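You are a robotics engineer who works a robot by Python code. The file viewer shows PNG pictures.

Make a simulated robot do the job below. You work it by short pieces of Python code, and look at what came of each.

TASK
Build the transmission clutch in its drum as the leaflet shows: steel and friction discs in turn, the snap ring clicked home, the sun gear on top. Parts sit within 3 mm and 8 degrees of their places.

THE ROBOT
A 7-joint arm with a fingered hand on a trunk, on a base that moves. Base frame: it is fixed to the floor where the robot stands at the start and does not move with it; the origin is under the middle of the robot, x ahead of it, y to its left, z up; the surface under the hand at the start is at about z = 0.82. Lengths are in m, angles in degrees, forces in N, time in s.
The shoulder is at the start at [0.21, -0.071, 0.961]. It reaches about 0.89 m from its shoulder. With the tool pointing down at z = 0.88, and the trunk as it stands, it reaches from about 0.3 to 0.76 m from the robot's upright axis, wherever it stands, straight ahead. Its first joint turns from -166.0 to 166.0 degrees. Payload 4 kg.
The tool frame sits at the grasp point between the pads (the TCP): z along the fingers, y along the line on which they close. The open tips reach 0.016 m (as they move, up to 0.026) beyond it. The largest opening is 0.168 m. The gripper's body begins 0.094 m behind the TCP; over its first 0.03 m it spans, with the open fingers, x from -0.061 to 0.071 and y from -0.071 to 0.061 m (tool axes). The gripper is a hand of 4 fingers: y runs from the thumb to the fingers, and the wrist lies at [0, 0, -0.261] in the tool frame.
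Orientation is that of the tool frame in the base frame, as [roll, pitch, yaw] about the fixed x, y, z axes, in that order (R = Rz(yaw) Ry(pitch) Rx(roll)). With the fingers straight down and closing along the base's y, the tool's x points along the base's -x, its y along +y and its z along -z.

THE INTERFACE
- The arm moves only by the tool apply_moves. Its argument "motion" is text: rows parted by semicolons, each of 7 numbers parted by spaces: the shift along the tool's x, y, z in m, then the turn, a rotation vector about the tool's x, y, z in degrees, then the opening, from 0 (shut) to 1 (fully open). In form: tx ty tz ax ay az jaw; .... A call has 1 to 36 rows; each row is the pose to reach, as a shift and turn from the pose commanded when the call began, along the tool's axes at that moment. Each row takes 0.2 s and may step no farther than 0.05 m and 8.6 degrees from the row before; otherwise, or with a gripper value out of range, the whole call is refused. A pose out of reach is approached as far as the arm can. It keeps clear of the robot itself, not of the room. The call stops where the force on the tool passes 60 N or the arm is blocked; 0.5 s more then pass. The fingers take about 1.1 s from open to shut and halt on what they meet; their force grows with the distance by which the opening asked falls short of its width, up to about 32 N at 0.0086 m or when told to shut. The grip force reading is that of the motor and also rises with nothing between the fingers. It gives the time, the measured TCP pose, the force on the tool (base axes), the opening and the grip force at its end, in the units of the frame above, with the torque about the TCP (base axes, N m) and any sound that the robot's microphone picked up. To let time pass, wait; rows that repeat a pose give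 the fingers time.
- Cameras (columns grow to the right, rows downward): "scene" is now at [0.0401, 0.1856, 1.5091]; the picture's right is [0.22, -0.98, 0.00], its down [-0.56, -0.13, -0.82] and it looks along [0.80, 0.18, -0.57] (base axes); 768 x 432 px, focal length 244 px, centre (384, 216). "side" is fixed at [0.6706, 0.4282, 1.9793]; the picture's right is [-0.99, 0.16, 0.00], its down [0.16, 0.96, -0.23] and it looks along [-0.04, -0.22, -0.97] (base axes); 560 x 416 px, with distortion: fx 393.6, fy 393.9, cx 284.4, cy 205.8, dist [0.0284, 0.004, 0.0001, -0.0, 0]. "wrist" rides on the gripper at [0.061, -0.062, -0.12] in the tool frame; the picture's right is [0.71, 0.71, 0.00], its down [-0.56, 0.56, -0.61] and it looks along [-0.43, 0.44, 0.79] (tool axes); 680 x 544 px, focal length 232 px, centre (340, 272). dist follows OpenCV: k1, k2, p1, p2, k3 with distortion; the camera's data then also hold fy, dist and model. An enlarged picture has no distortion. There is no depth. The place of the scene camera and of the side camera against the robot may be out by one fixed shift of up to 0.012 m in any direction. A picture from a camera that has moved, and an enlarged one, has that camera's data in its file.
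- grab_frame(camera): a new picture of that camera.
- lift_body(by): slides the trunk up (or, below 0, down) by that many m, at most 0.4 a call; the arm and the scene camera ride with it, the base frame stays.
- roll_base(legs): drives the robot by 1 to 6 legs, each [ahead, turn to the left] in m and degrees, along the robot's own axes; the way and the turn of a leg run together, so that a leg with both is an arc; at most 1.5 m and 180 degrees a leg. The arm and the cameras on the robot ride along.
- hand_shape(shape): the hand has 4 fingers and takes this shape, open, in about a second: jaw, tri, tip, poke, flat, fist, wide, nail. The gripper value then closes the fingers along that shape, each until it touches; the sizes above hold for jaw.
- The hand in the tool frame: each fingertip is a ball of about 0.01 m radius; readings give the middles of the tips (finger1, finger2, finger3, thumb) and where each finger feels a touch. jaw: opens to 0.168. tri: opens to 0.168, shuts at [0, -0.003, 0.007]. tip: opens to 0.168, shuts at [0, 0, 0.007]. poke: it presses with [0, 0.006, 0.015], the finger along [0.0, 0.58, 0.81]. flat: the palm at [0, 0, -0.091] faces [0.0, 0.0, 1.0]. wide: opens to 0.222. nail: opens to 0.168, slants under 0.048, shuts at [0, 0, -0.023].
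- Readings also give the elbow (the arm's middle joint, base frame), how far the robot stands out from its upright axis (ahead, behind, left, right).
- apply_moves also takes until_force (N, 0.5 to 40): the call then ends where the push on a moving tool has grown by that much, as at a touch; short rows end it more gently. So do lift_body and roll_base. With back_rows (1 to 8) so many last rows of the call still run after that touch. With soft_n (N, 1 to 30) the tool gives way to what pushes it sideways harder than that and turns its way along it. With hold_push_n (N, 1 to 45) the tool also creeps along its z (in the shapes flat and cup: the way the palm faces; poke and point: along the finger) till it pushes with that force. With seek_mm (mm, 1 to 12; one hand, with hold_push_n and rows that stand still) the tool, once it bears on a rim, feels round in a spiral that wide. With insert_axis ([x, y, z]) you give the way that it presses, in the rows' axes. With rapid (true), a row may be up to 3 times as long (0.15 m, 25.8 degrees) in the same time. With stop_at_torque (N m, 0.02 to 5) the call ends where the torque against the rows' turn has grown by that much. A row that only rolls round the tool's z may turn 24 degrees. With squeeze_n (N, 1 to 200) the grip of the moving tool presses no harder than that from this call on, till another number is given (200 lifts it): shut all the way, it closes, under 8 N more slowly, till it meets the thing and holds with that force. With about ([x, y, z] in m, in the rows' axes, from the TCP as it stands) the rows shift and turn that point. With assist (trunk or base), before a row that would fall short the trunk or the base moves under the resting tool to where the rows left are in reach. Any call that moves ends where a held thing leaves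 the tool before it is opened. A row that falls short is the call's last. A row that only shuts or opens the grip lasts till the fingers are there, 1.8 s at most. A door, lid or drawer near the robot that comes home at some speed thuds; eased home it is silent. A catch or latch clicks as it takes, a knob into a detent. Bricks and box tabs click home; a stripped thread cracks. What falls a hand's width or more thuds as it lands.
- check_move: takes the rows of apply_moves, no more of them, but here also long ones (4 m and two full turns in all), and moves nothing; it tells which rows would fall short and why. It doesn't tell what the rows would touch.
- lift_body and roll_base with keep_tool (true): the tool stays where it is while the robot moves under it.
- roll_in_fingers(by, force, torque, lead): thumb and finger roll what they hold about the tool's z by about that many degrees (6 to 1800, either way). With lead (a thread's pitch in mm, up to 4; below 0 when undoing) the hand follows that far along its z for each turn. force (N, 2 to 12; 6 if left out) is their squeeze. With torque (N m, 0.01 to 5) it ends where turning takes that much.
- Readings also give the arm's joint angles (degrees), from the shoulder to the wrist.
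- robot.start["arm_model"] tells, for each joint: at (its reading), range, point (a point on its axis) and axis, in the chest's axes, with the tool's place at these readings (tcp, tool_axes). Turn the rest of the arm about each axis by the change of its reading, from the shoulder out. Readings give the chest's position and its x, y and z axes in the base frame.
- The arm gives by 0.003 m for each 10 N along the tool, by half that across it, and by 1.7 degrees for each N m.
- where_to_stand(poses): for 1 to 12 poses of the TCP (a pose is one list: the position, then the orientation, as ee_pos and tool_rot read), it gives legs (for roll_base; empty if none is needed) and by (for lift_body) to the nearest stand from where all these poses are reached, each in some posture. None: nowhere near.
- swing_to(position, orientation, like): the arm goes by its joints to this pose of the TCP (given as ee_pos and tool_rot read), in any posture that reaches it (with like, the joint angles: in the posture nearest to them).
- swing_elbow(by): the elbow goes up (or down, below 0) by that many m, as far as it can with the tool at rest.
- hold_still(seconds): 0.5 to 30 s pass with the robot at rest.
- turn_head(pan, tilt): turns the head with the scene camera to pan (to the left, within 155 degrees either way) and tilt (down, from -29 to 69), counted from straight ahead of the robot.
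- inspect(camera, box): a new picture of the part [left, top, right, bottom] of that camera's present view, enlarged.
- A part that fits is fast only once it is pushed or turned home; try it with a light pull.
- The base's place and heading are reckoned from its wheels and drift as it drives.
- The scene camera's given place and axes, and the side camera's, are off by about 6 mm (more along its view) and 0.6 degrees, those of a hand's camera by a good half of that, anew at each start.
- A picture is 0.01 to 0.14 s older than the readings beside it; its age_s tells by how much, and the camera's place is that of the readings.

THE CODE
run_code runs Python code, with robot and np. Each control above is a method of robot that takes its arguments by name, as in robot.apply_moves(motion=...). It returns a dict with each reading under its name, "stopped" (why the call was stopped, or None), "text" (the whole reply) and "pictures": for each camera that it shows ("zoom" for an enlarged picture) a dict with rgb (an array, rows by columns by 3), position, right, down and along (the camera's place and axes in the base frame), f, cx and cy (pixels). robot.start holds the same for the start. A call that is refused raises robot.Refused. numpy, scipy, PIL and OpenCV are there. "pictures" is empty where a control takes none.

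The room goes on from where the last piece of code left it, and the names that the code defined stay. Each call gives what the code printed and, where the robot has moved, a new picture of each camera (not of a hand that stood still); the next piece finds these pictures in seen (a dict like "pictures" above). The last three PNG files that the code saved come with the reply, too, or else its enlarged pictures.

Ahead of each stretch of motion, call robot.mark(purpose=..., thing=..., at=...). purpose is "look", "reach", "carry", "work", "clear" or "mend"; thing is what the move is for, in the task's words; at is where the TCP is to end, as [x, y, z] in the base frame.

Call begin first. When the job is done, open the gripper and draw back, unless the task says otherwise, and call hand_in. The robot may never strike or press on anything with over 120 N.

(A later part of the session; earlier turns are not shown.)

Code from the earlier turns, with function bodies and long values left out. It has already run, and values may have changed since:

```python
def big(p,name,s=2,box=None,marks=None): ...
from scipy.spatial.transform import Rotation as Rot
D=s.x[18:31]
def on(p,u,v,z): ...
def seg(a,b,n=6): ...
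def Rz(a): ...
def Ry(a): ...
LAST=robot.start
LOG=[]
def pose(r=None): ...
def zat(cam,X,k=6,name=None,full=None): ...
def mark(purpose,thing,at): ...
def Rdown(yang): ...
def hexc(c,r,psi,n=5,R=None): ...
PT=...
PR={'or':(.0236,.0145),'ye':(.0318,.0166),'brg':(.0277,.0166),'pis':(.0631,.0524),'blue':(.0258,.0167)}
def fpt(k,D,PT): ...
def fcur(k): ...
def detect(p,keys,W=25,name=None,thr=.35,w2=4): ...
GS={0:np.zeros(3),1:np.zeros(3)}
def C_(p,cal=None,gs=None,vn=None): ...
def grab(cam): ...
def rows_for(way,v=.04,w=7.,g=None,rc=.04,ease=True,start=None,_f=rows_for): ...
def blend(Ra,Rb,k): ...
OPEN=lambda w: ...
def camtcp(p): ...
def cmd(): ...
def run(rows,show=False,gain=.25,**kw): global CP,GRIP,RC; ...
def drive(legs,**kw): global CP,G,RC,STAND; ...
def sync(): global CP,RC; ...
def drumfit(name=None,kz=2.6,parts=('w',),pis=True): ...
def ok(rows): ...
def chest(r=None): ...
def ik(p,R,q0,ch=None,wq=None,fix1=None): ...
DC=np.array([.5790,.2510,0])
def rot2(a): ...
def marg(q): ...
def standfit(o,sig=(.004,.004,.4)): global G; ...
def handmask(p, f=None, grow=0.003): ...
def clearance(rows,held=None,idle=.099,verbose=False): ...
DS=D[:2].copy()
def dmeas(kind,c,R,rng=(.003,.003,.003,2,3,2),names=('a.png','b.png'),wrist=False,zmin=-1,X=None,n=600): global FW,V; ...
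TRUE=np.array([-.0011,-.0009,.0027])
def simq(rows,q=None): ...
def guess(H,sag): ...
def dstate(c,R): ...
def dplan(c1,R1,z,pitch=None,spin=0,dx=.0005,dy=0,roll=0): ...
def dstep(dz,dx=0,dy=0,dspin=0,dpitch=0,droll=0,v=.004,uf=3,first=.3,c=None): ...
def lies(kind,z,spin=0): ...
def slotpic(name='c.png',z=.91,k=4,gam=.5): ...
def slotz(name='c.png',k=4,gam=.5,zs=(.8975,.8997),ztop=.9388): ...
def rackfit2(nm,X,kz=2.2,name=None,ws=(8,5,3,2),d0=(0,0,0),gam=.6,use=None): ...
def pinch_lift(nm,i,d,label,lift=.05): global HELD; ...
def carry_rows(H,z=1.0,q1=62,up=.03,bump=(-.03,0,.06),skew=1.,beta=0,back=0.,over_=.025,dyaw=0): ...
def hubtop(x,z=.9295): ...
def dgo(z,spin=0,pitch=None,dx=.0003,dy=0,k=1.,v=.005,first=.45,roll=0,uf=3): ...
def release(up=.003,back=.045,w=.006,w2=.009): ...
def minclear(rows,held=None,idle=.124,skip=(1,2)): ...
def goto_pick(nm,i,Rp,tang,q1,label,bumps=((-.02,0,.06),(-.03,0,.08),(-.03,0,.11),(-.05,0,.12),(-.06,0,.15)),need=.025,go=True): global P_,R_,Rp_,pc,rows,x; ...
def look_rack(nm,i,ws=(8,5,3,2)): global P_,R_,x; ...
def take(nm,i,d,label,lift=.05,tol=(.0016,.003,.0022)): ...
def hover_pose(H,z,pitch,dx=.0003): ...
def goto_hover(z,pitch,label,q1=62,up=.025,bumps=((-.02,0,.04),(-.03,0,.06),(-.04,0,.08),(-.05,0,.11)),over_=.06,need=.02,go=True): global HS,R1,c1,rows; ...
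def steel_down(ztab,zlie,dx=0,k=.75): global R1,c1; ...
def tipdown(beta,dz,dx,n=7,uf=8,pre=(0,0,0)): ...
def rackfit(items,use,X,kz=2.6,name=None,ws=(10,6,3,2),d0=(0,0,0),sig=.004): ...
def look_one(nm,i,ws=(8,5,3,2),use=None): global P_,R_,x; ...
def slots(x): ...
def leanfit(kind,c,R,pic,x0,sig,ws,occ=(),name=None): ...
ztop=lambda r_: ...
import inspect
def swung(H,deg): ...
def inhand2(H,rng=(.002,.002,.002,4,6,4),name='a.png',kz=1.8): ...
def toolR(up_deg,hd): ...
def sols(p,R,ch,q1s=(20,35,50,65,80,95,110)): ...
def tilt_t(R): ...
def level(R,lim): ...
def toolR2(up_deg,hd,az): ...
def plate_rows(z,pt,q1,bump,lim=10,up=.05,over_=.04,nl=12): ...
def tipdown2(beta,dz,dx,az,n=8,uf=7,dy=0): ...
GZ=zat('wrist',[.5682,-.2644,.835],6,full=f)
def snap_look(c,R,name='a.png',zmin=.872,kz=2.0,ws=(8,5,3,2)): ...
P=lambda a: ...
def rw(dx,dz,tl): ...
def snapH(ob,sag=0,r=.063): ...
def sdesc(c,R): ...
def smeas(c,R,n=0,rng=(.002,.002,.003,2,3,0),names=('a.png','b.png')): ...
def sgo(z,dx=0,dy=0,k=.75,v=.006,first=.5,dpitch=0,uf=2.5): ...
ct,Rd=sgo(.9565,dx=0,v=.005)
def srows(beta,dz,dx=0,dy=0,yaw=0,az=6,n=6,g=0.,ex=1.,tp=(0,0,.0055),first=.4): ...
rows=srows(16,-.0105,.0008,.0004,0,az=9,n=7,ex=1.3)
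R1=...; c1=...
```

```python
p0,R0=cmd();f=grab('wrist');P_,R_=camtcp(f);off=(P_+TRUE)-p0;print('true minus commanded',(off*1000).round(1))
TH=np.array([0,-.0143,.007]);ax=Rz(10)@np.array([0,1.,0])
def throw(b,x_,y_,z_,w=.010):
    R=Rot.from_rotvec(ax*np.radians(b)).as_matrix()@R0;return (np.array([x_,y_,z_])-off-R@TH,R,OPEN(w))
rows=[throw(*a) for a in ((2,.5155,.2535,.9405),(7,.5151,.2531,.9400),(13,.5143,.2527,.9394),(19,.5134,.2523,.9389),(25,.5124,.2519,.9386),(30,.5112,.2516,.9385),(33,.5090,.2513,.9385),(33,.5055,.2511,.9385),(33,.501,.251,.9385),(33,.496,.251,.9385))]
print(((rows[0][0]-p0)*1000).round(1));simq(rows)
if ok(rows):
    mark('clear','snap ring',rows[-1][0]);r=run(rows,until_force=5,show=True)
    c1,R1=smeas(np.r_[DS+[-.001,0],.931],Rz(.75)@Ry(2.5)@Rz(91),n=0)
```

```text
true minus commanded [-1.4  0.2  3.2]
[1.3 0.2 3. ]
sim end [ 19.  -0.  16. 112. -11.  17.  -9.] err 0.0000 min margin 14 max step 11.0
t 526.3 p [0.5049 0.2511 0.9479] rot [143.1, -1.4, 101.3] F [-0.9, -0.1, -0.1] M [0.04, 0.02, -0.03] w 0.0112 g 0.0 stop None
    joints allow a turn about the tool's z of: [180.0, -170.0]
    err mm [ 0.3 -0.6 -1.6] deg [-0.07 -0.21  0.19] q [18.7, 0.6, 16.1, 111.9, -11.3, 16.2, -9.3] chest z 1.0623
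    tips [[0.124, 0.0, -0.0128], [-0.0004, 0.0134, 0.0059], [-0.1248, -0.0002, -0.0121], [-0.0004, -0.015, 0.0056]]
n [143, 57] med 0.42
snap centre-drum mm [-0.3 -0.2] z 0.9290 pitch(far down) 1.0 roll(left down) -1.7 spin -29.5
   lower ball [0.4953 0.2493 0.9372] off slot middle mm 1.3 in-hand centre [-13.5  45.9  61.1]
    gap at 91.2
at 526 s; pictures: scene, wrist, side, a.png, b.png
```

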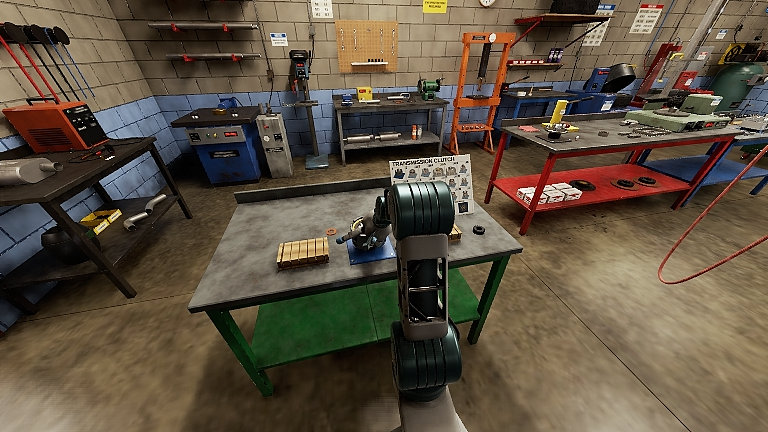

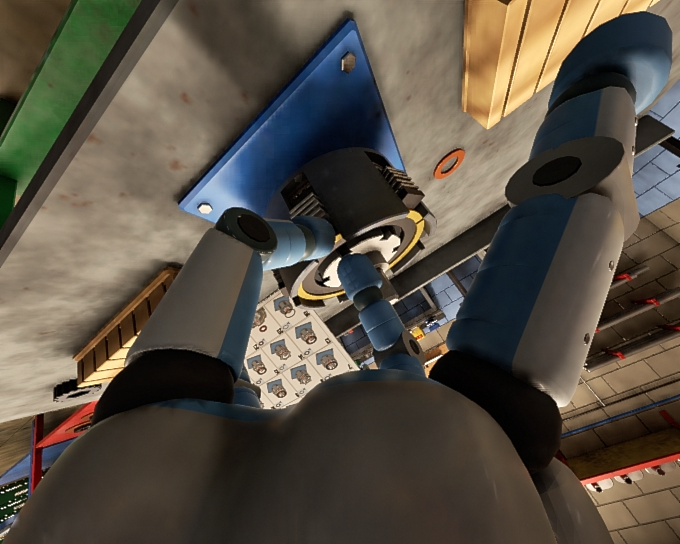

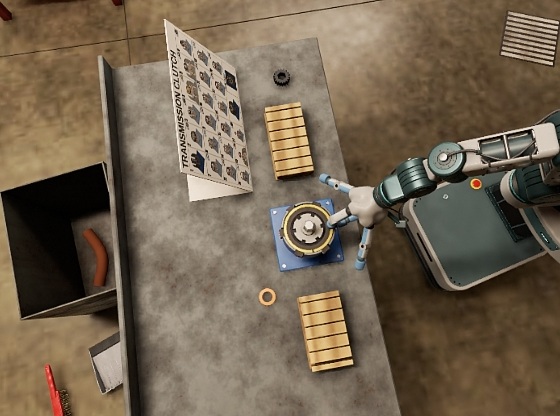

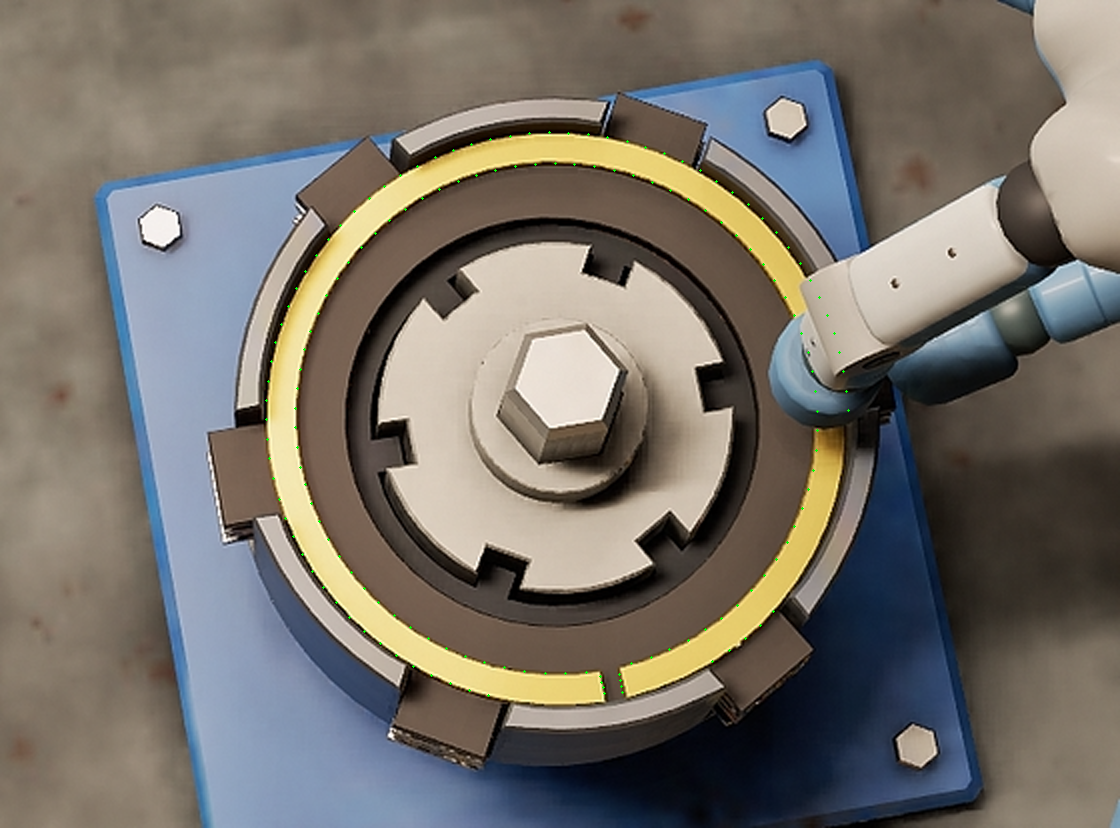

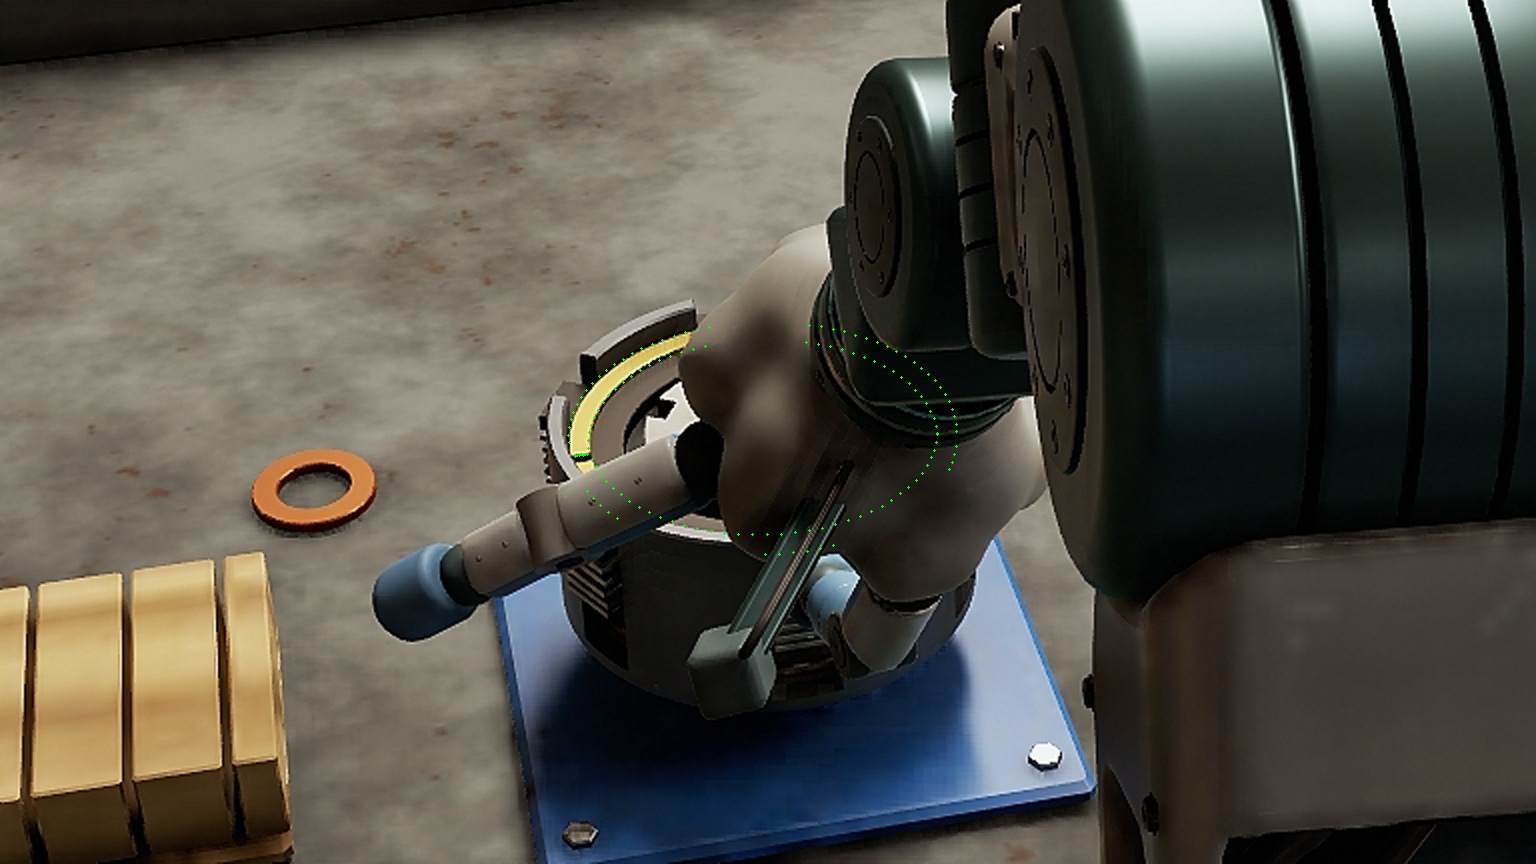

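```python
print(r['text'])
print([ (round(a['clock'],1),[l for l in a['text'].split('\n') if 'sound' in l.lower() or 'click' in l.lower() or 'heard' in l.lower()]) for a in LOG if any(k in a['text'].lower() for k in ('sound','click','heard','thud'))])
f=grab('wrist');w=zat('wrist',[DS[0]-.03,DS[1]+.05,.93],6,full=f);v=dict(w);v['rgb']=(255*(np.asarray(w['rgb'])/255.)**.6).astype(np.uint8);big(v,'a.png',2)
w=zat('wrist',[DS[0]-.02,DS[1],.93],4,full=f);v=dict(w);v['rgb']=(255*(np.asarray(w['rgb'])/255.)**.6).astype(np.uint8);big(v,'b.png',2)
```

```text
clock: 526.3
ee_pos: [0.5079, 0.294, 0.9479]
tool_rot: [143.1, -1.4, 101.3]
wrist_force: [-0.9, -0.1, -0.1]
ft_torque: [0.04, 0.02, -0.03]
gripper_width: 0.0112
grip_force: 0.0
shape: tip
fingertips: [[0.124, 0.0, -0.0128], [-0.0004, 0.0134, 0.0059], [-0.1248, -0.0002, -0.0121], [-0.0004, -0.015, 0.0056]]
joint angles: [18.7, 0.6, 16.1, 111.9, -11.3, 16.2, -9.3]
elbow: [0.1092, 0.2637, 1.306]
joints allow a turn about the tool's z of: [180.0, -170.0]
trunk travel left (down, up): [-0.546, 0.044]
robot x, y, heading: [-0.2217, 0.2749, 14.3]
stands out: [0.746, 0.259, 0.267, 0.297]
chest position: [-0.2225, 0.2744, 1.0623]
chest axes: [[0.9689, 0.2476, -0.0001], [-0.2476, 0.9689, 0.0], [0.0001, 0.0, 1.0]]
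head pan, tilt: [-26.0, 34.9]
[]
at 526 s; pictures: a.png, b.png
```

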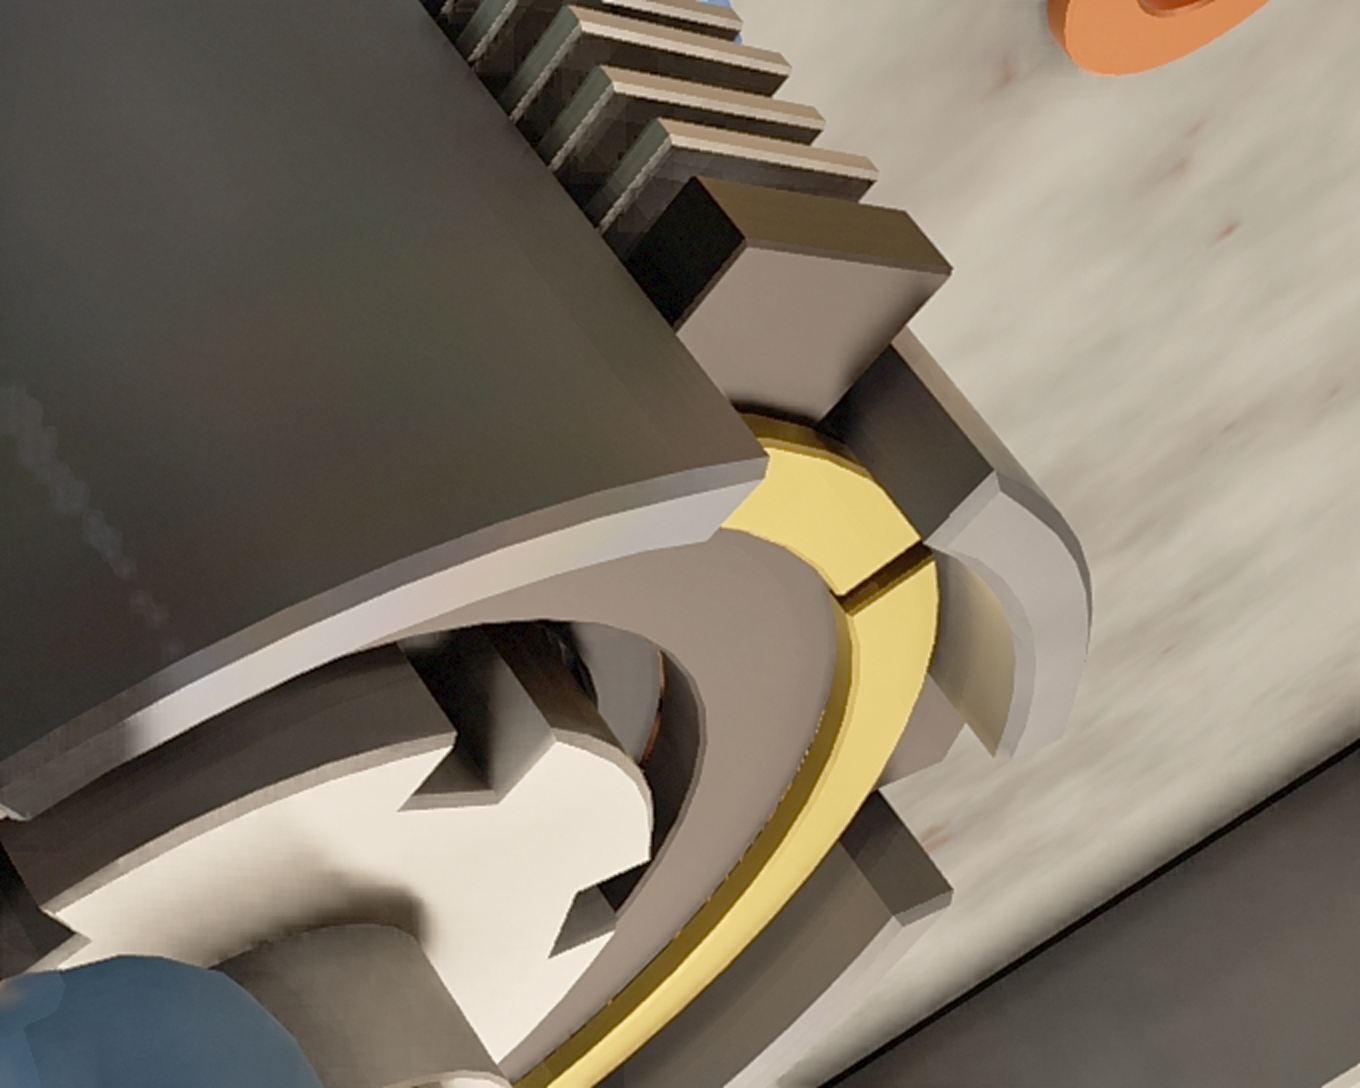

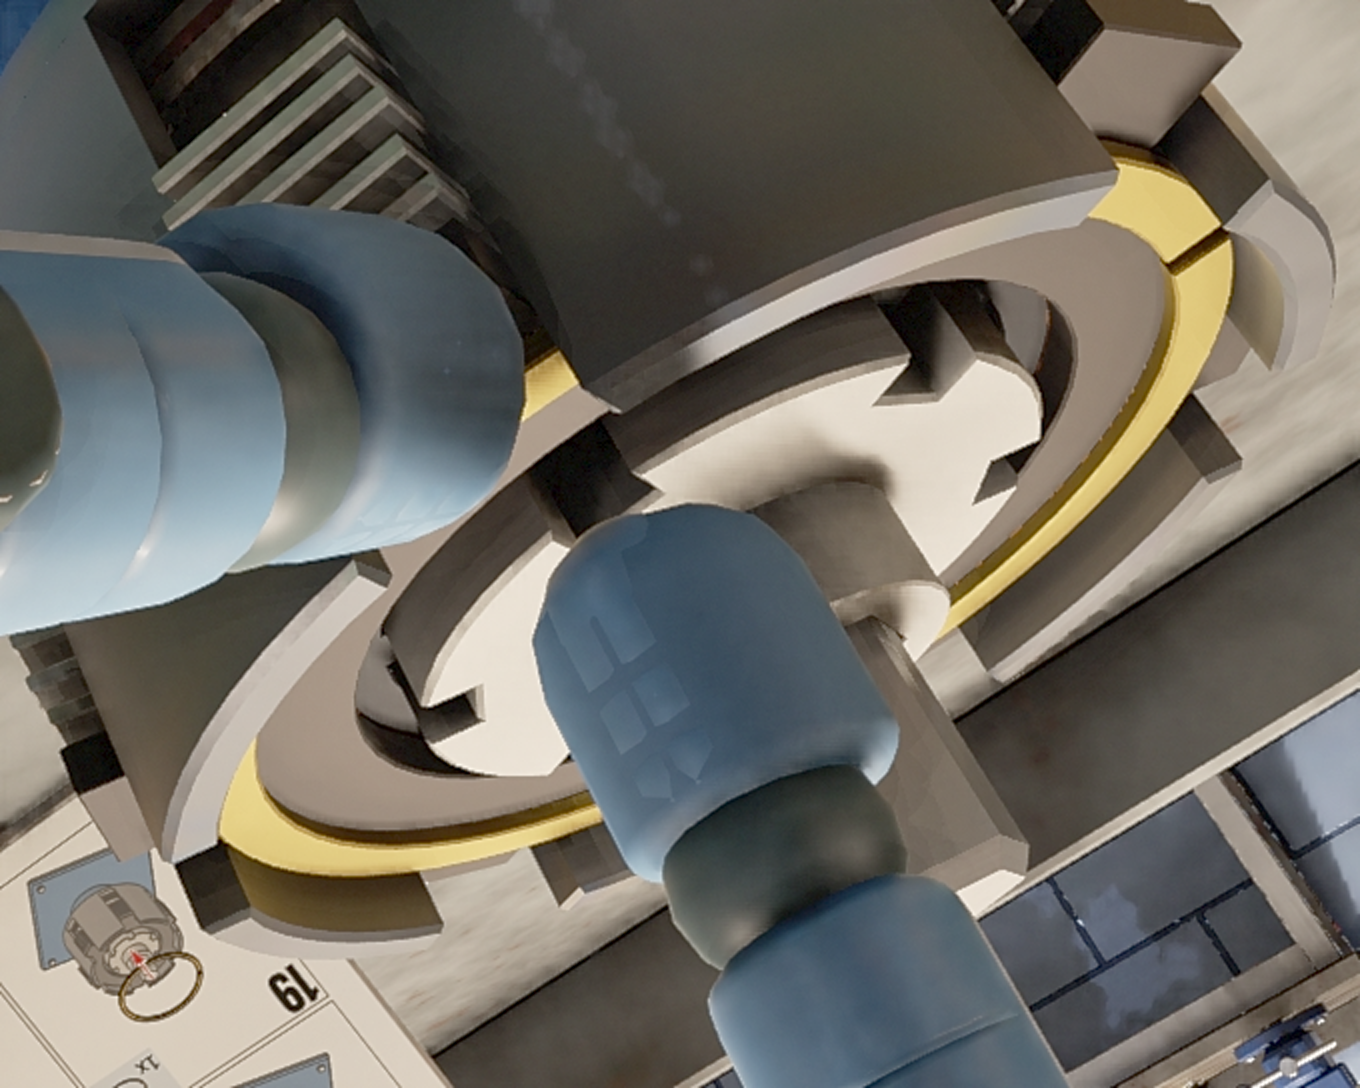

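```python
print(PT,PR,D,DC,DS,GS)
# sun gear: hex bore and tooth tips from the close wrist picture and the side camera
def gearm(c,ph,Rh_,Rt,Rr,th,wt=.055,wr=.115,R=None):
    L=hexc(np.zeros(3),Rh_,ph,5)
    for k in range(18):
        a=th+k*np.pi/9;e=lambda r,b:np.array([r*np.cos(b),r*np.sin(b),0])
        L+=[seg(e(Rr,a-wr),e(Rt,a-wt),3),seg(e(Rt,a-wt),e(Rt,a+wt),3),seg(e(Rt,a+wt),e(Rr,a+wr),3)]
    return [np.asarray(c)+(X if R is None else X@R.T) for X in L]
cam=C_(GZ);H6=np.array([[561,299],[625,352],[611,454],[531,507],[465,458],[478,351]])/1.5
V6=np.array([on(GZ,u_,v_,.8435) for u_,v_ in H6]);cg=V6.mean(0);dd=V6-cg;print(cg,np.hypot(dd[:,0],dd[:,1]),np.degrees(np.arctan2(dd[:,1],dd[:,0])))
TT=np.array([[545,210],[600,213],[694,335],[694,401],[677,467],[643,523],[494,591],[386,405],[388,472],[490,232]])/1.5
dd=np.array([on(GZ,u_,v_,.8435) for u_,v_ in TT])-cg;print(np.hypot(dd[:,0],dd[:,1]),np.degrees(np.arctan2(dd[:,1],dd[:,0]))%20)
```

```text
{'or': array([0.7187, 0.4106, 0.8269]), 'ye': array([0.7465, 0.5029, 0.8272]), 'brg': array([0.9966, 0.221 , 0.827 ]), 'pis': array([0.9   , 0.3717, 0.8438]), 'blue': array([ 0.9816, -0.0491,  0.8298]), 'TL': array([0.8679, 0.0974, 1.0867]), 'BR': array([ 0.7088, -0.3184,  0.829 ]), 'sun': array([ 0.5682, -0.2644,  0.842 ]), 'p1': array([0.5828, 0.2507, 1.0059]), 'p2': array([0.5773, 0.2515, 0.9662])} {'or': (0.0236, 0.0145), 'ye': (0.0325, 0.0167), 'brg': (0.0248, 0.0204), 'pis': (0.0631, 0.0524), 'blue': (0.0264, 0.0173)} [0.5786 0.2518 0.0137 0.0729 0.0673 0.1724 0.1867 0.8719 0.9388 0.9762 0.0115 0.1134 0.8352] [0.579 0.251 0.   ] [0.5786 0.2518] {0: array([0., 0., 0.]), 1: array([-0.0027,  0.    , -0.0096]), 2: array([-0.0216, -0.021 ,  0.5622]), 3: array([-0.,  0., -0.]), 4: array([-0.0114, -0.0341, -0.7888]), 5: array([-0.0074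, -0.0352, -0.864 ])}
[ 0.5693 -0.2618  0.8435] [0.0143 0.0143 0.0145 0.0143 0.0143 0.0145] [  36.5568  -23.2823  -82.6836 -143.5628  157.0726   96.9523]
[0.0264 0.0263 0.0261 0.0261 0.0265 0.0265 0.0264 0.0263 0.0262 0.0264] [6.9926 6.7049 8.2808 7.3068 6.5078 6.464  7.0647 6.6345 6.6275 6.7294]
at 526 s; pictures: none, as the robot has not moved
```

```python
GEAR=dict(c=np.array([.5693,-.2618,.8435]),ph=36.8)
chn=chest();hd0=np.degrees(np.arctan2(chn[1][1,0],chn[1][0,0]));print(chn[0],hd0)
def stand_after(L,turn,dz=0):
    t=np.radians(turn);h=np.radians(hd0)
    d=np.array([L*np.sin(t)/t,L*(1-np.cos(t))/t]) if abs(t)>1e-6 else np.array([L,0]);d=rot2(hd0)@d
    return chn[0]+np.r_[d,dz],Rz(turn)@chn[1]
TG=[('press',[*DS,.944],.75),('hover',[*DS,1.04],.75),('wash',[.7187,.4106,.808],15),('washup',[.68,.36,1.0],10),('gear',[.5693,-.2618,.838],-23),('gearup',[.56,-.15,1.0],-10),('gearin',[*DS,.965],.75)]
for L,turn,dz in ((.32,-14,0),(.32,-28,0),(.32,-40,0),(.28,-28,0),(.34,-28,0),(.32,-28,.04)):
    ch=stand_after(L,turn,dz);print(L,turn,dz,ch[0].round(3))
    for nm,p,yh in TG:
        best=None
        for q1 in (-30,0,30,60):
            q,e=ik(np.array(p),Rdown(yh),np.array([q1,-q1+10,20,90,0,60,0.]),ch,fix1=q1)
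            if e<5e-4 and (best is None or marg(q)>marg(best)): best=q
        print('    ',nm,None if best is None else (best.round().astype(int).tolist(),int(marg(best))))
```

```text
[-0.2257  0.2426  1.0623] 13.470991345163293
0.32 -14 0 [0.091 0.279 1.062]
     press ([60, -79, 13, 105, 0, 62, 18], 42)
     hover ([30, -42, -7, 110, 0, 78, 11], 37)
     wash ([30, -58, 49, 76, 0, 55, 12], 60)
     washup ([0, -14, 12, 96, 0, 73, 3], 42)
     gear ([60, -11, 57, 55, 0, 68, -27], 47)
     gearup ([60, -20, 25, 76, 0, 78, -31], 36)
     gearin ([60, -79, 12, 102, 0, 66, 18], 44)
0.32 -28 0 [0.091 0.24  1.062]
     press ([30, -69, 9, 111, 0, 60, 24], 36)
     hover ([30, -69, 4, 97, 0, 79, 24], 36)
     wash ([0, -44, 48, 80, 0, 53, 14], 62)
     washup ([-30, 2, 14, 93, 0, 73, 4], 41)
     gear ([30, 6, 46, 75, 0, 59, -28], 56)
     gearup ([30, -3, 16, 90, 0, 74, -31], 41)
     gearin ([30, -69, 7, 108, 0, 64, 24], 38)
0.32 -40 0 [0.086 0.207 1.062]
     press ([30, -88, 22, 93, 0, 65, 30], 47)
     hover ([0, -53, 0, 102, 0, 78, 26], 36)
     wash ([-30, -25, 48, 79, 0, 53, 13], 61)
     washup ([-30, -21, 20, 84, 0, 76, 14], 39)
     gear ([30, -15, 41, 84, 0, 55, -19], 60)
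     gearup ([0, 17, 12, 95, 0, 73, -33], 42)
     gearin ([30, -88, 21, 90, 0, 69, 30], 46)
0.28 -28 0 [0.051 0.24  1.062]
     press ([30, -67, 16, 101, 0, 63, 21], 45)
     hover ([-30, 19, -3, 105, 0, 78, -4], 37)
     wash ([-30, -2, 48, 78, 0, 53, 2], 61)
     washup ([-30, 3, 22, 81, 0, 77, 2], 38)
     gear ([30, 3, 53, 63, 0, 64, -24], 51)
     gearup ([30, -7, 23, 81, 0, 77, -28], 38)
     gearin ([30, -67, 15, 99, 0, 67, 21], 48)
0.34 -28 0 [0.111 0.239 1.062]
     press ([60, -102, 23, 92, 0, 66, 26], 33)
     hover ([30, -71, 0, 102, 0, 78, 26], 36)
     wash ([0, -45, 44, 86, 0, 50, 15], 61)
     washup ([-30, 1, 10, 98, 0, 72, 5], 42)
     gear ([30, 8, 44, 80, 0, 56, -30], 58)
     gearup ([30, -1, 12, 95, 0, 73, -33], 42)
     gearin ([30, -71, 4, 113, 0, 63, 26], 34)
0.32 -28 0.04 [0.091 0.24  1.102]
     press ([60, -100, 30, 90, 0, 61, 25], 34)
     hover ([30, -69, 5, 104, 0, 71, 24], 43)
     wash ([0, -44, 53, 79, 0, 48, 14], 65)
     washup ([-30, 2, 16, 98, 0, 66, 4], 48)
     gear ([30, 6, 51, 76, 0, 53, -28], 61)
     gearup ([30, -3, 17, 96, 0, 67, -31], 48)
     gearin ([60, -100, 28, 88, 0, 64, 25], 34)
at 526 s; pictures: none, as the robot has not moved
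```

```python
L,turn=.30,-20;ch=stand_after(L,turn);print(ch[0])
Qr=chn[1]@ch[1].T;ph=chn[0]+Qr@(np.array([DS[0]-.003,DS[1],1.035])-ch[0]);Rh=Qr@Rdown(.75);print(ph)
p0,R0=cmd();WP=.126-.0187
way=[(p0+[-.012,0,.02],R0),(p0+[-.04,.01,.055],blend(R0,Rh,.15)),(p0+.6*(ph-p0)+[0,0,.03],blend(R0,Rh,.6)),(ph,Rh)]
rows=rows_for(way,v=.04,w=7.,g=OPEN(.01),rc=.04);n=len(rows)
rows=[(p,R,OPEN(.01+(WP-.01)*np.clip((i-2)/(n-4),0,1))) for i,(p,R,g) in enumerate(rows)]
Q=simq(rows);clearance(rows,idle=.124)
for nm,p,yh in TG:
    q,e=ik(np.array(p),Rdown(yh),Q[-1],ch);print(nm,q.round(),round(e,4),round(marg(q)))
print(ok(rows))
```

```text
[0.0722 0.2606 1.0623]
[0.2503 0.4064 1.035 ]
sim end [ -1.  -8. -10. 113.   0.  77.   2.] err 0.0000 min margin 34 max step 11.0
drum13/1000 drum51/1000 drum79/1000 drum109/1000 drum130/1000 drum151/1000 drum174/1000 drum200/1000 drum221/1000 drum229/1000
press [ -1.  -8.  -3. 126.   0.  58.   2.] 0.0 21
hover [ -1.  -8.  -9. 111.   0.  78.   2.] 0.0 36
wash [-14. -11.  43.  88.   0.  49.   3.] 0.0 59
washup [-11. -10.  16.  89.   0.  74.   4.] 0.0 41
gear [ 39.   6.  55.  60.  -0.  66. -28.] 0.0 49
gearup [ 34.   4.  23.  80.  -0.  77. -34.] 0.0 38
gearin [ -1.  -8.  -5. 123.   0.  62.   2.] 0.0 24
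True
at 526 s; pictures: scene, wrist, side
```

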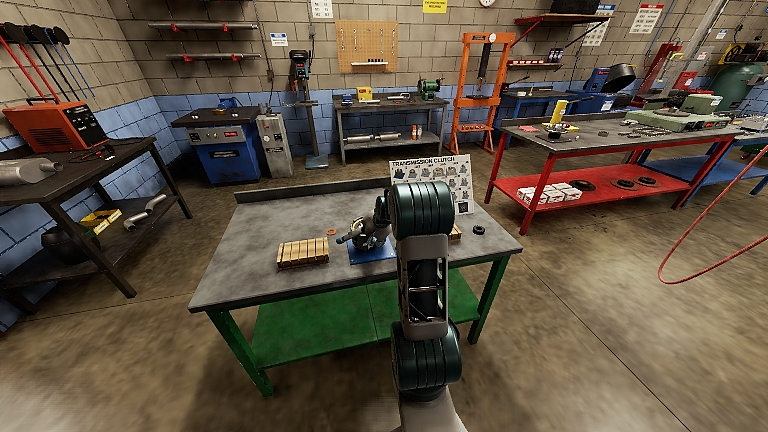

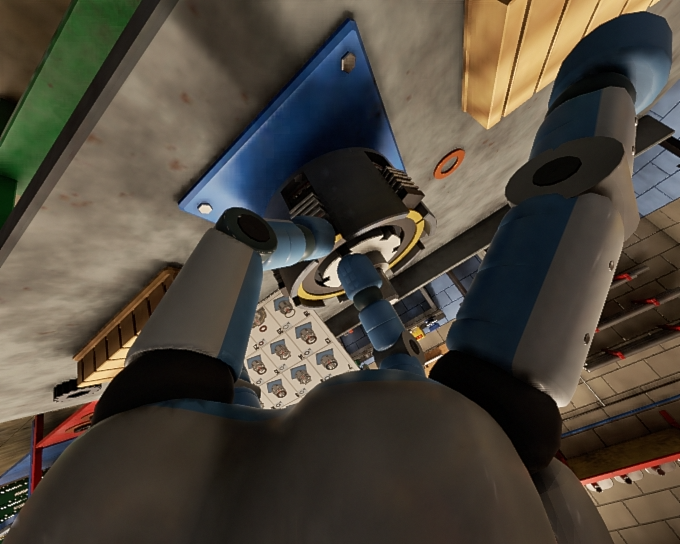

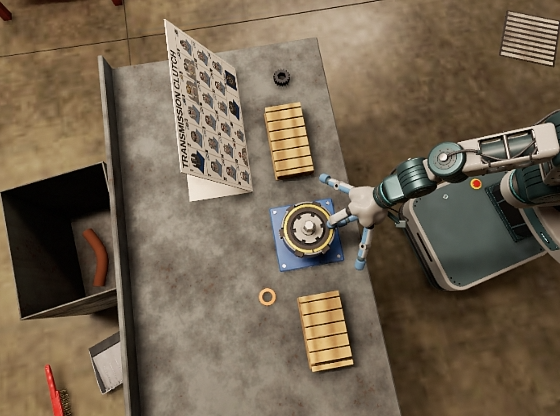

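```python
mark('reach','snap ring',[DS[0],DS[1],.94]);r=run(rows,show=True)
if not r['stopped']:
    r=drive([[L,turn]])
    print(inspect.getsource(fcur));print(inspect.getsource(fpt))
```

```text
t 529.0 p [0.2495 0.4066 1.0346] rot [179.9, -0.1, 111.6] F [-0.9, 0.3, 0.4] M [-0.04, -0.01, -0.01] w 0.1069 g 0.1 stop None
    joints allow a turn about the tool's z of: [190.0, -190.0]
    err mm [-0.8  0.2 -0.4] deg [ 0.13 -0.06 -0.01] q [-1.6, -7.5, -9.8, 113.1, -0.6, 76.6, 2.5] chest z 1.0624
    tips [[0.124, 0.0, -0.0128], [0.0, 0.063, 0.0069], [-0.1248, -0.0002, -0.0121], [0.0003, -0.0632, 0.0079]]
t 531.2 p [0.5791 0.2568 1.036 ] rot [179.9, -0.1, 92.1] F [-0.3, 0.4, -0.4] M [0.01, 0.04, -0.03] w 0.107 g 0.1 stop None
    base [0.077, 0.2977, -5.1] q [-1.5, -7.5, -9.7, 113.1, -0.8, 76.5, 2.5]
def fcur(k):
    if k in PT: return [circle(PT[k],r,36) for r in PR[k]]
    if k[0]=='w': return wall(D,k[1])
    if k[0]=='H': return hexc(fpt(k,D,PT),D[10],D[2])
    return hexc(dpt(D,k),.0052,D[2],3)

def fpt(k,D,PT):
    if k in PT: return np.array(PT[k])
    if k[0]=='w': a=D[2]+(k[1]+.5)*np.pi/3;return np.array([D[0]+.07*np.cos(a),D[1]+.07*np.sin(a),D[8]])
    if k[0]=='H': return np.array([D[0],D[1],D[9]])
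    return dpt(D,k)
at 531 s; pictures: scene, wrist, side
```

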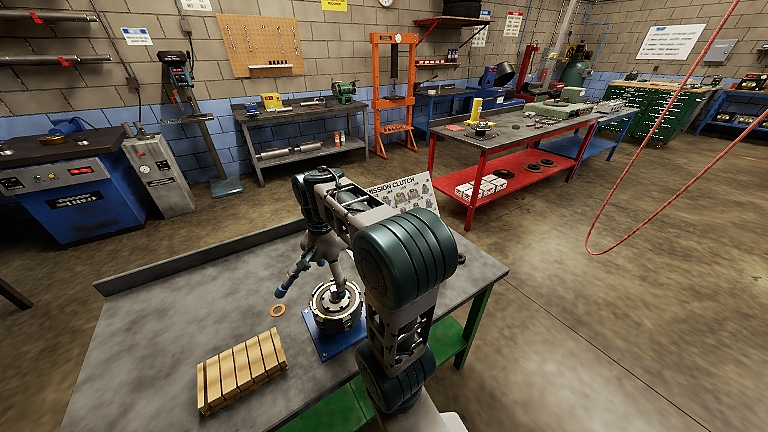

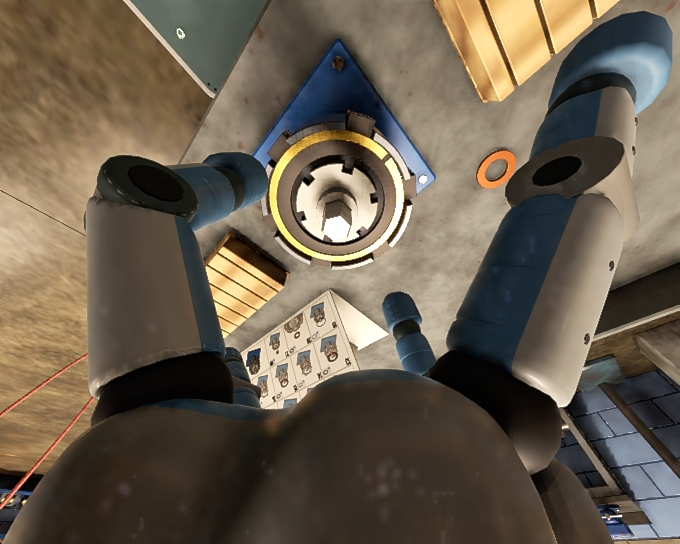

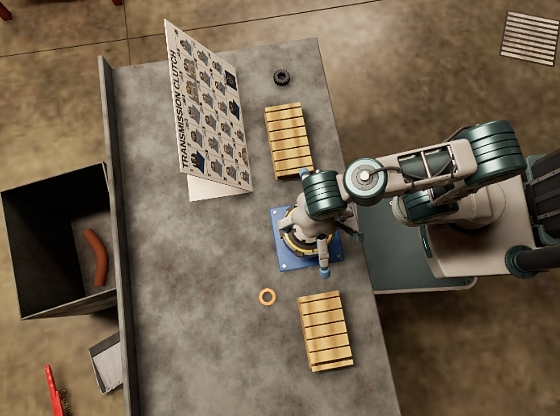

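```python
fs=grab('scene');fw=grab('wrist')
keys=[('w',k) for k in range(6)]+[('H',)]+[('b',k) for k in range(4)]+['or']
try:
    ps=handmask(zat('scene',[.6,.3,.89],5,full=fs),fw);pw=handmask(zat('wrist',[.6,.28,.9],1.8,full=fw),fw)
    o=detect(ps,keys,W=45,name='a.png')+detect(pw,keys,W=30,name='b.png')
except Exception as e:
    import traceback;traceback.print_exc()
```

```text
scene shift [-1.8 -0.6] [('w', 0), ('w', 1), ('w', 2), ('w', 3), ('w', 4), ('w', 5), ('H',), ('b', 0), ('b', 1), ('b', 2), ('b', 3), 'or']
wrist shift [4.8 5.2] [('w', 0), ('w', 1), ('w', 2), ('w', 3), ('w', 4), ('w', 5), ('H',), ('b', 0), ('b', 1), ('b', 2), ('b', 3), 'or']
at 531 s; pictures: a.png, b.png
```

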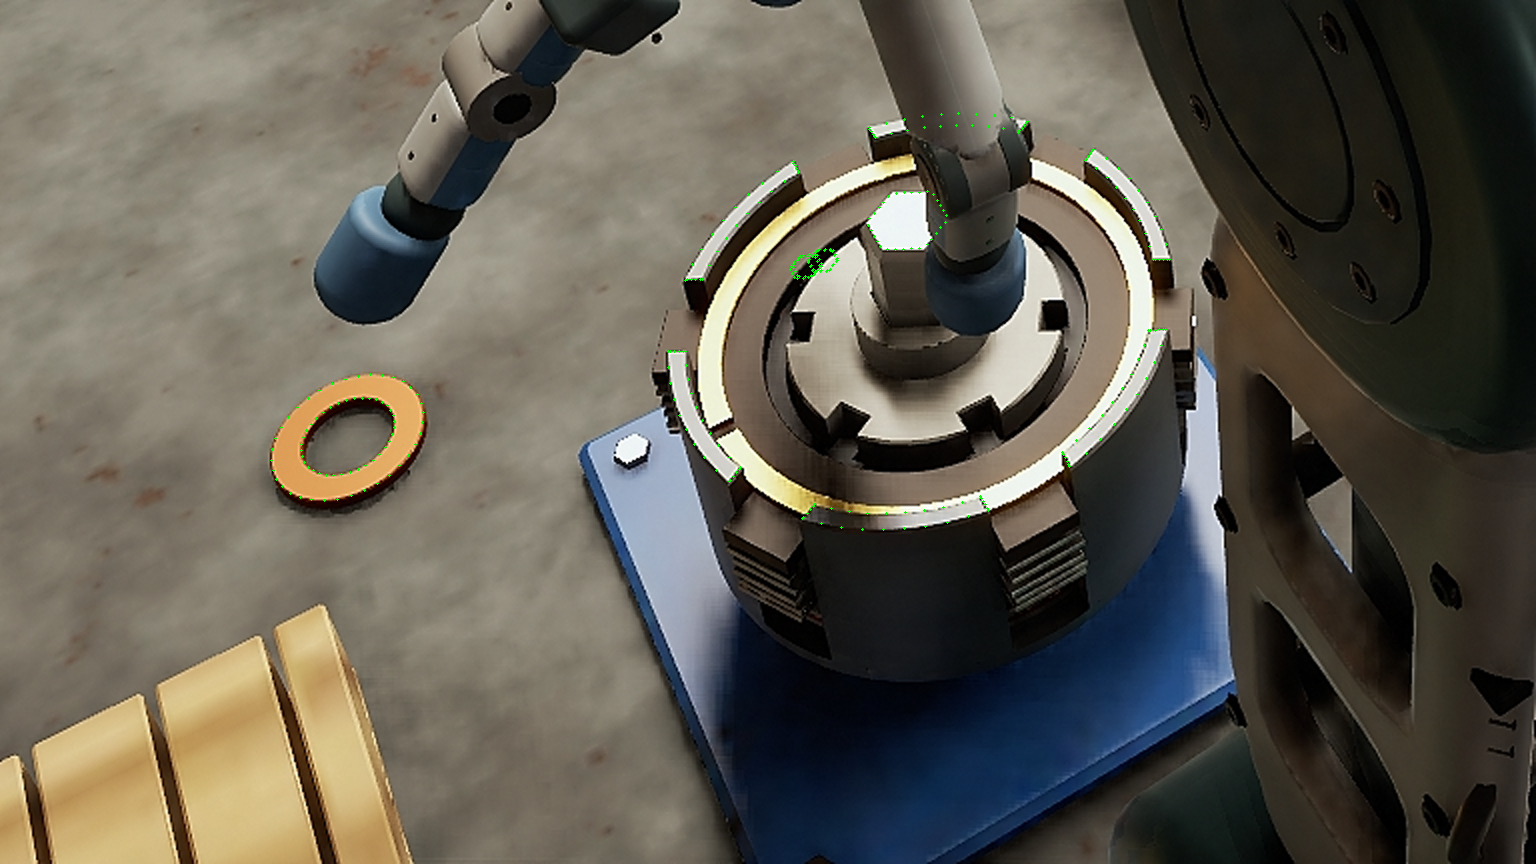

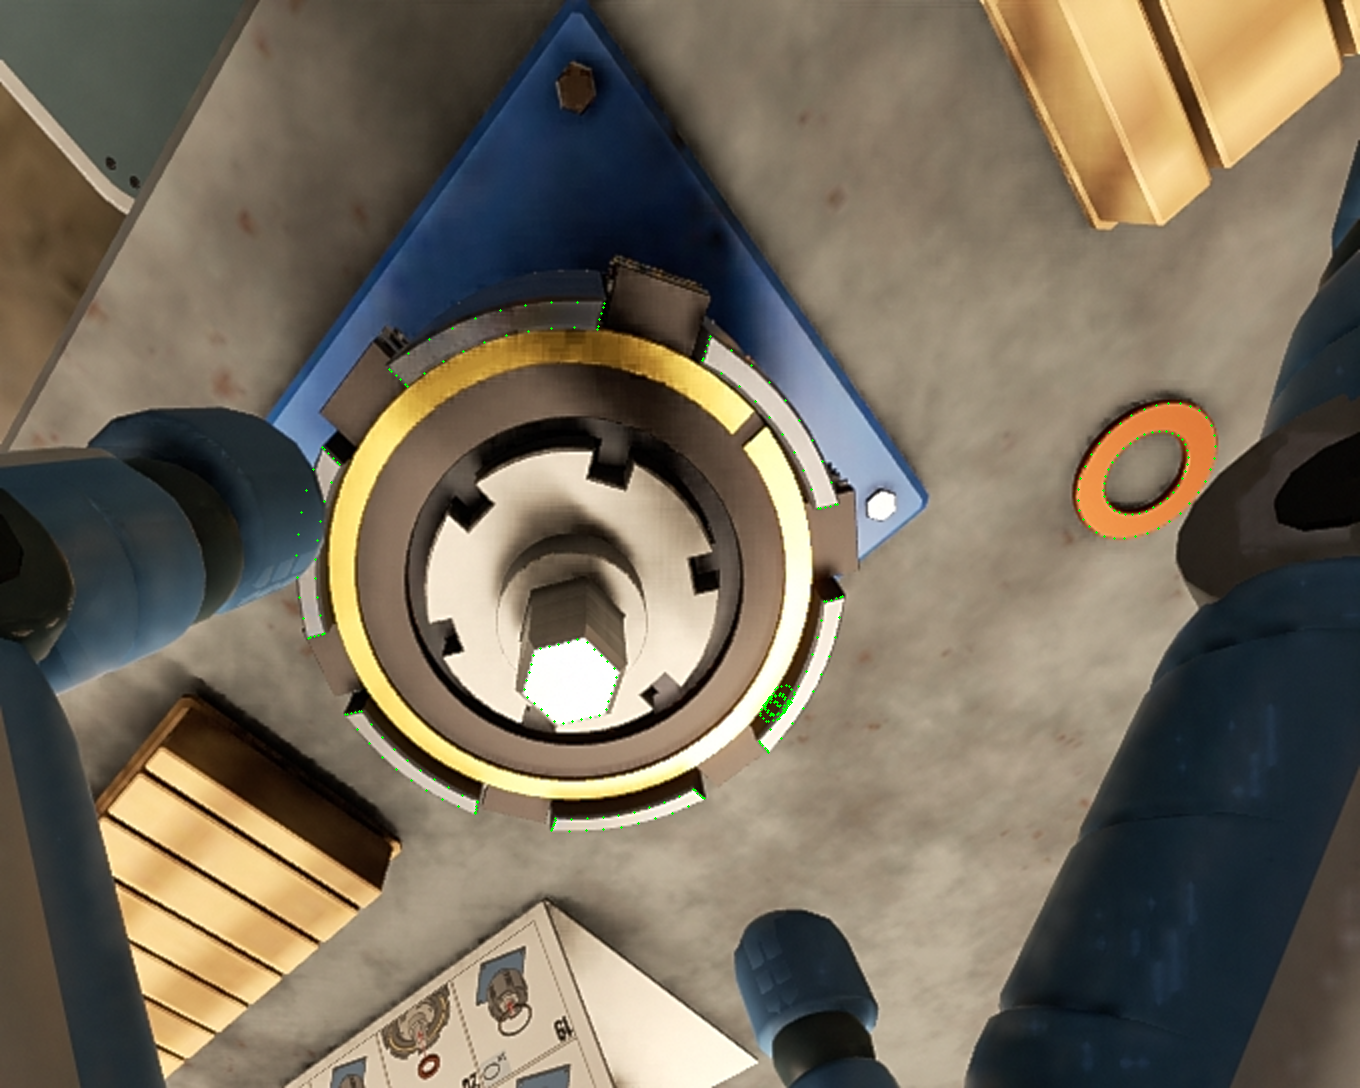

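```python
o=[a for a in o if a[1][0]!='b'];standfit(o)
sync();print(pose(),cmd())
xd,P_,R_=drumfit('a.png',pis=False);print('tool y heading',np.degrees(np.arctan2(R_[1,1],R_[0,1])),'tilt',R_[:,2])
```

```text
stand [-0.0074 -0.0352 -0.864 ] -> [-0.011  -0.0343 -0.9695] res [0.7 3.3 0.5 3.8 1.3 3.9 0.5 4.1 1.3 3.6 1.3 3.2 0.5 4.  0.3 2.9 1.8 2.9 2.1 2.2 1.8 3.4 0.3 2.  0.  2.6 1.2 2.9 0.9 3.4 2.6 2.  0.8 0.2 0.3]
(array([0.576 , 0.2566, 1.036 ]), array([[-0.0197,  0.9998,  0.0017],
       [ 0.9998,  0.0197,  0.0018],
       [ 0.0017,  0.0017, -1.    ]])) (array([0.575 , 0.2569, 1.0359]), array([[-0.0212,  0.9998,  0.0012],
       [ 0.9998,  0.0212,  0.0024],
       [ 0.0024,  0.0012, -1.    ]]))
n [160] med 0.42
drum seen at [0.5794 0.2518] psi 0.74 dz 0.0018 minus tcp(cam) mm [ 5.5 -5.4] tcp(cam) [0.5739 0.2571 1.0359]
tool y heading 1.2934776339464993 tilt [ 0.0006  0.0031 -1.    ]
at 531 s; pictures: a.png
```

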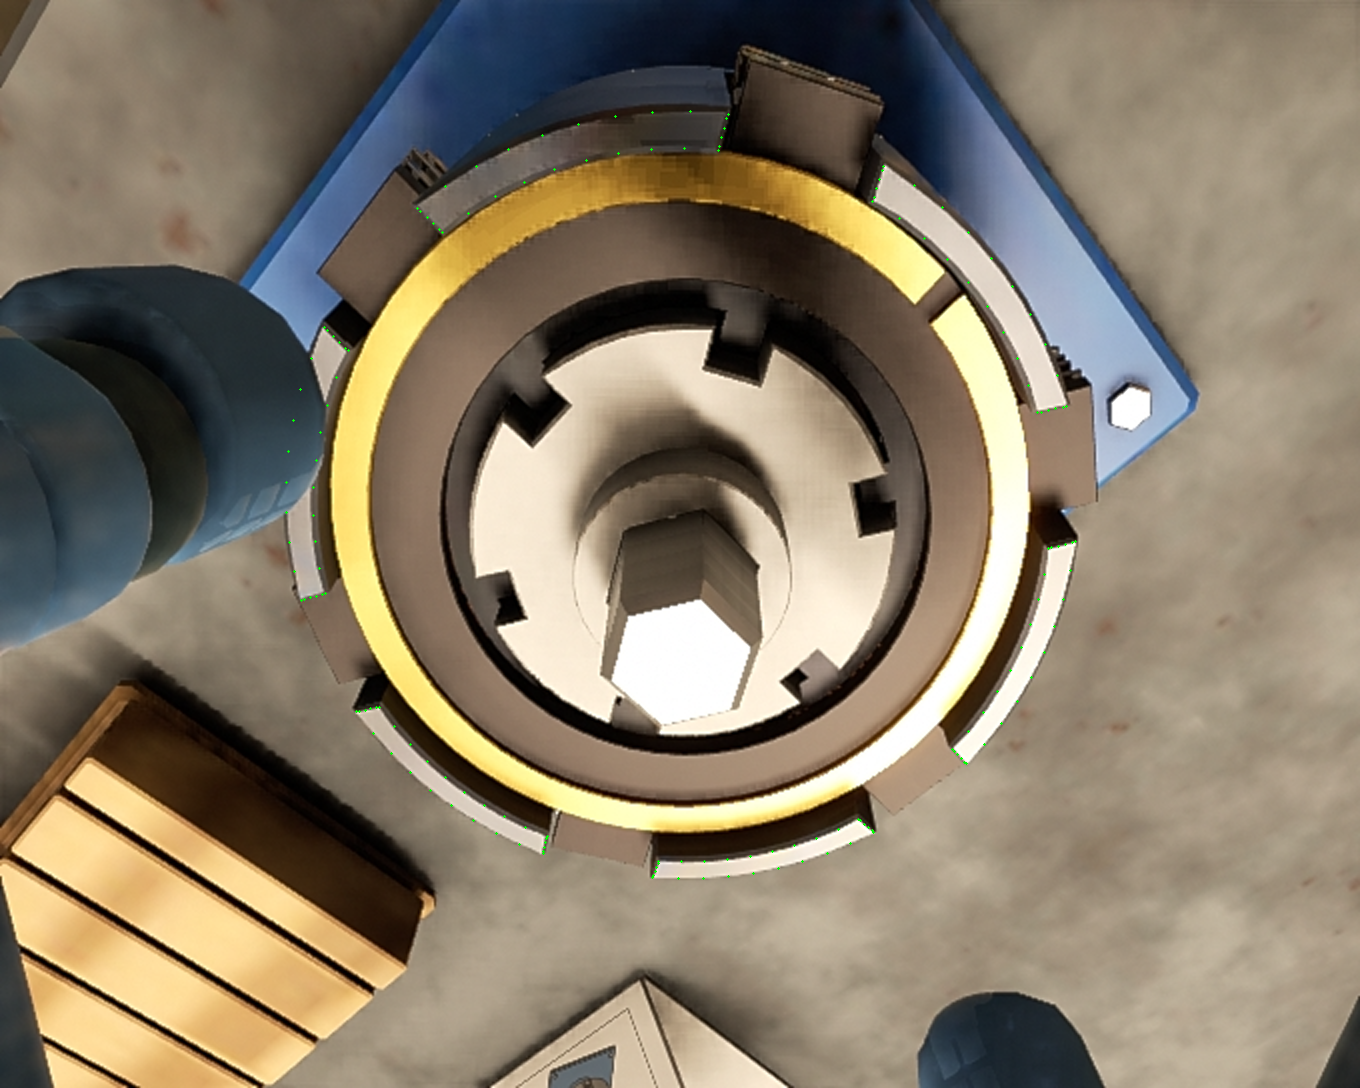

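```python
p0,R0=cmd();e=np.r_[xd[:2]-P_[:2],0]*.95;Rt=Rz(.74-1.29)@R0
rows=rows_for([(p0+e+[0,0,-.04],Rt),(p0+e+[0,0,-.071],Rt)],v=.02,g=OPEN(WP),rc=.01)
r=run(rows,show=True);xd,P_,R_=drumfit('a.png',kz=1.7,pis=False);print('heading',np.degrees(np.arctan2(R_[1,1],R_[0,1])))
tp=np.array(LAST['fingertips']);print([( (P_+R_@tp[i]-np.r_[xd[:2],.9298+xd[3]])*1000).round(1) for i in (1,3)])
```

```text
t 532.6 p [0.5798 0.2526 0.9642] rot [-179.9, -0.2, 91.7] F [0.4, -0.7, 0.2] M [0.01, -0.01, -0.04] w 0.107 g 0.0 stop None
    joints allow a turn about the tool's z of: [190.0, -190.0]
    err mm [-0.4  0.8 -0.7] deg [0.06 0.17 0.07] q [-0.9, -7.5, -5.1, 122.8, -0.4, 62.2, 1.9] chest z 1.0637
    tips [[0.124, 0.0, -0.0128], [0.0, 0.063, 0.0069], [-0.1248, -0.0002, -0.0121], [0.0003, -0.0632, 0.0079]]
n [150] med 0.43
drum seen at [0.5807 0.2521] psi 0.56 dz 0.0014 minus tcp(cam) mm [ 1.3 -0.4] tcp(cam) [0.5795 0.2525 0.9649]
heading 0.6359176673601699
[array([61.8,  1.1, 26.8]), array([-64.4,  -0. ,  25.7])]
at 533 s; pictures: scene, wrist, side, a.png
```

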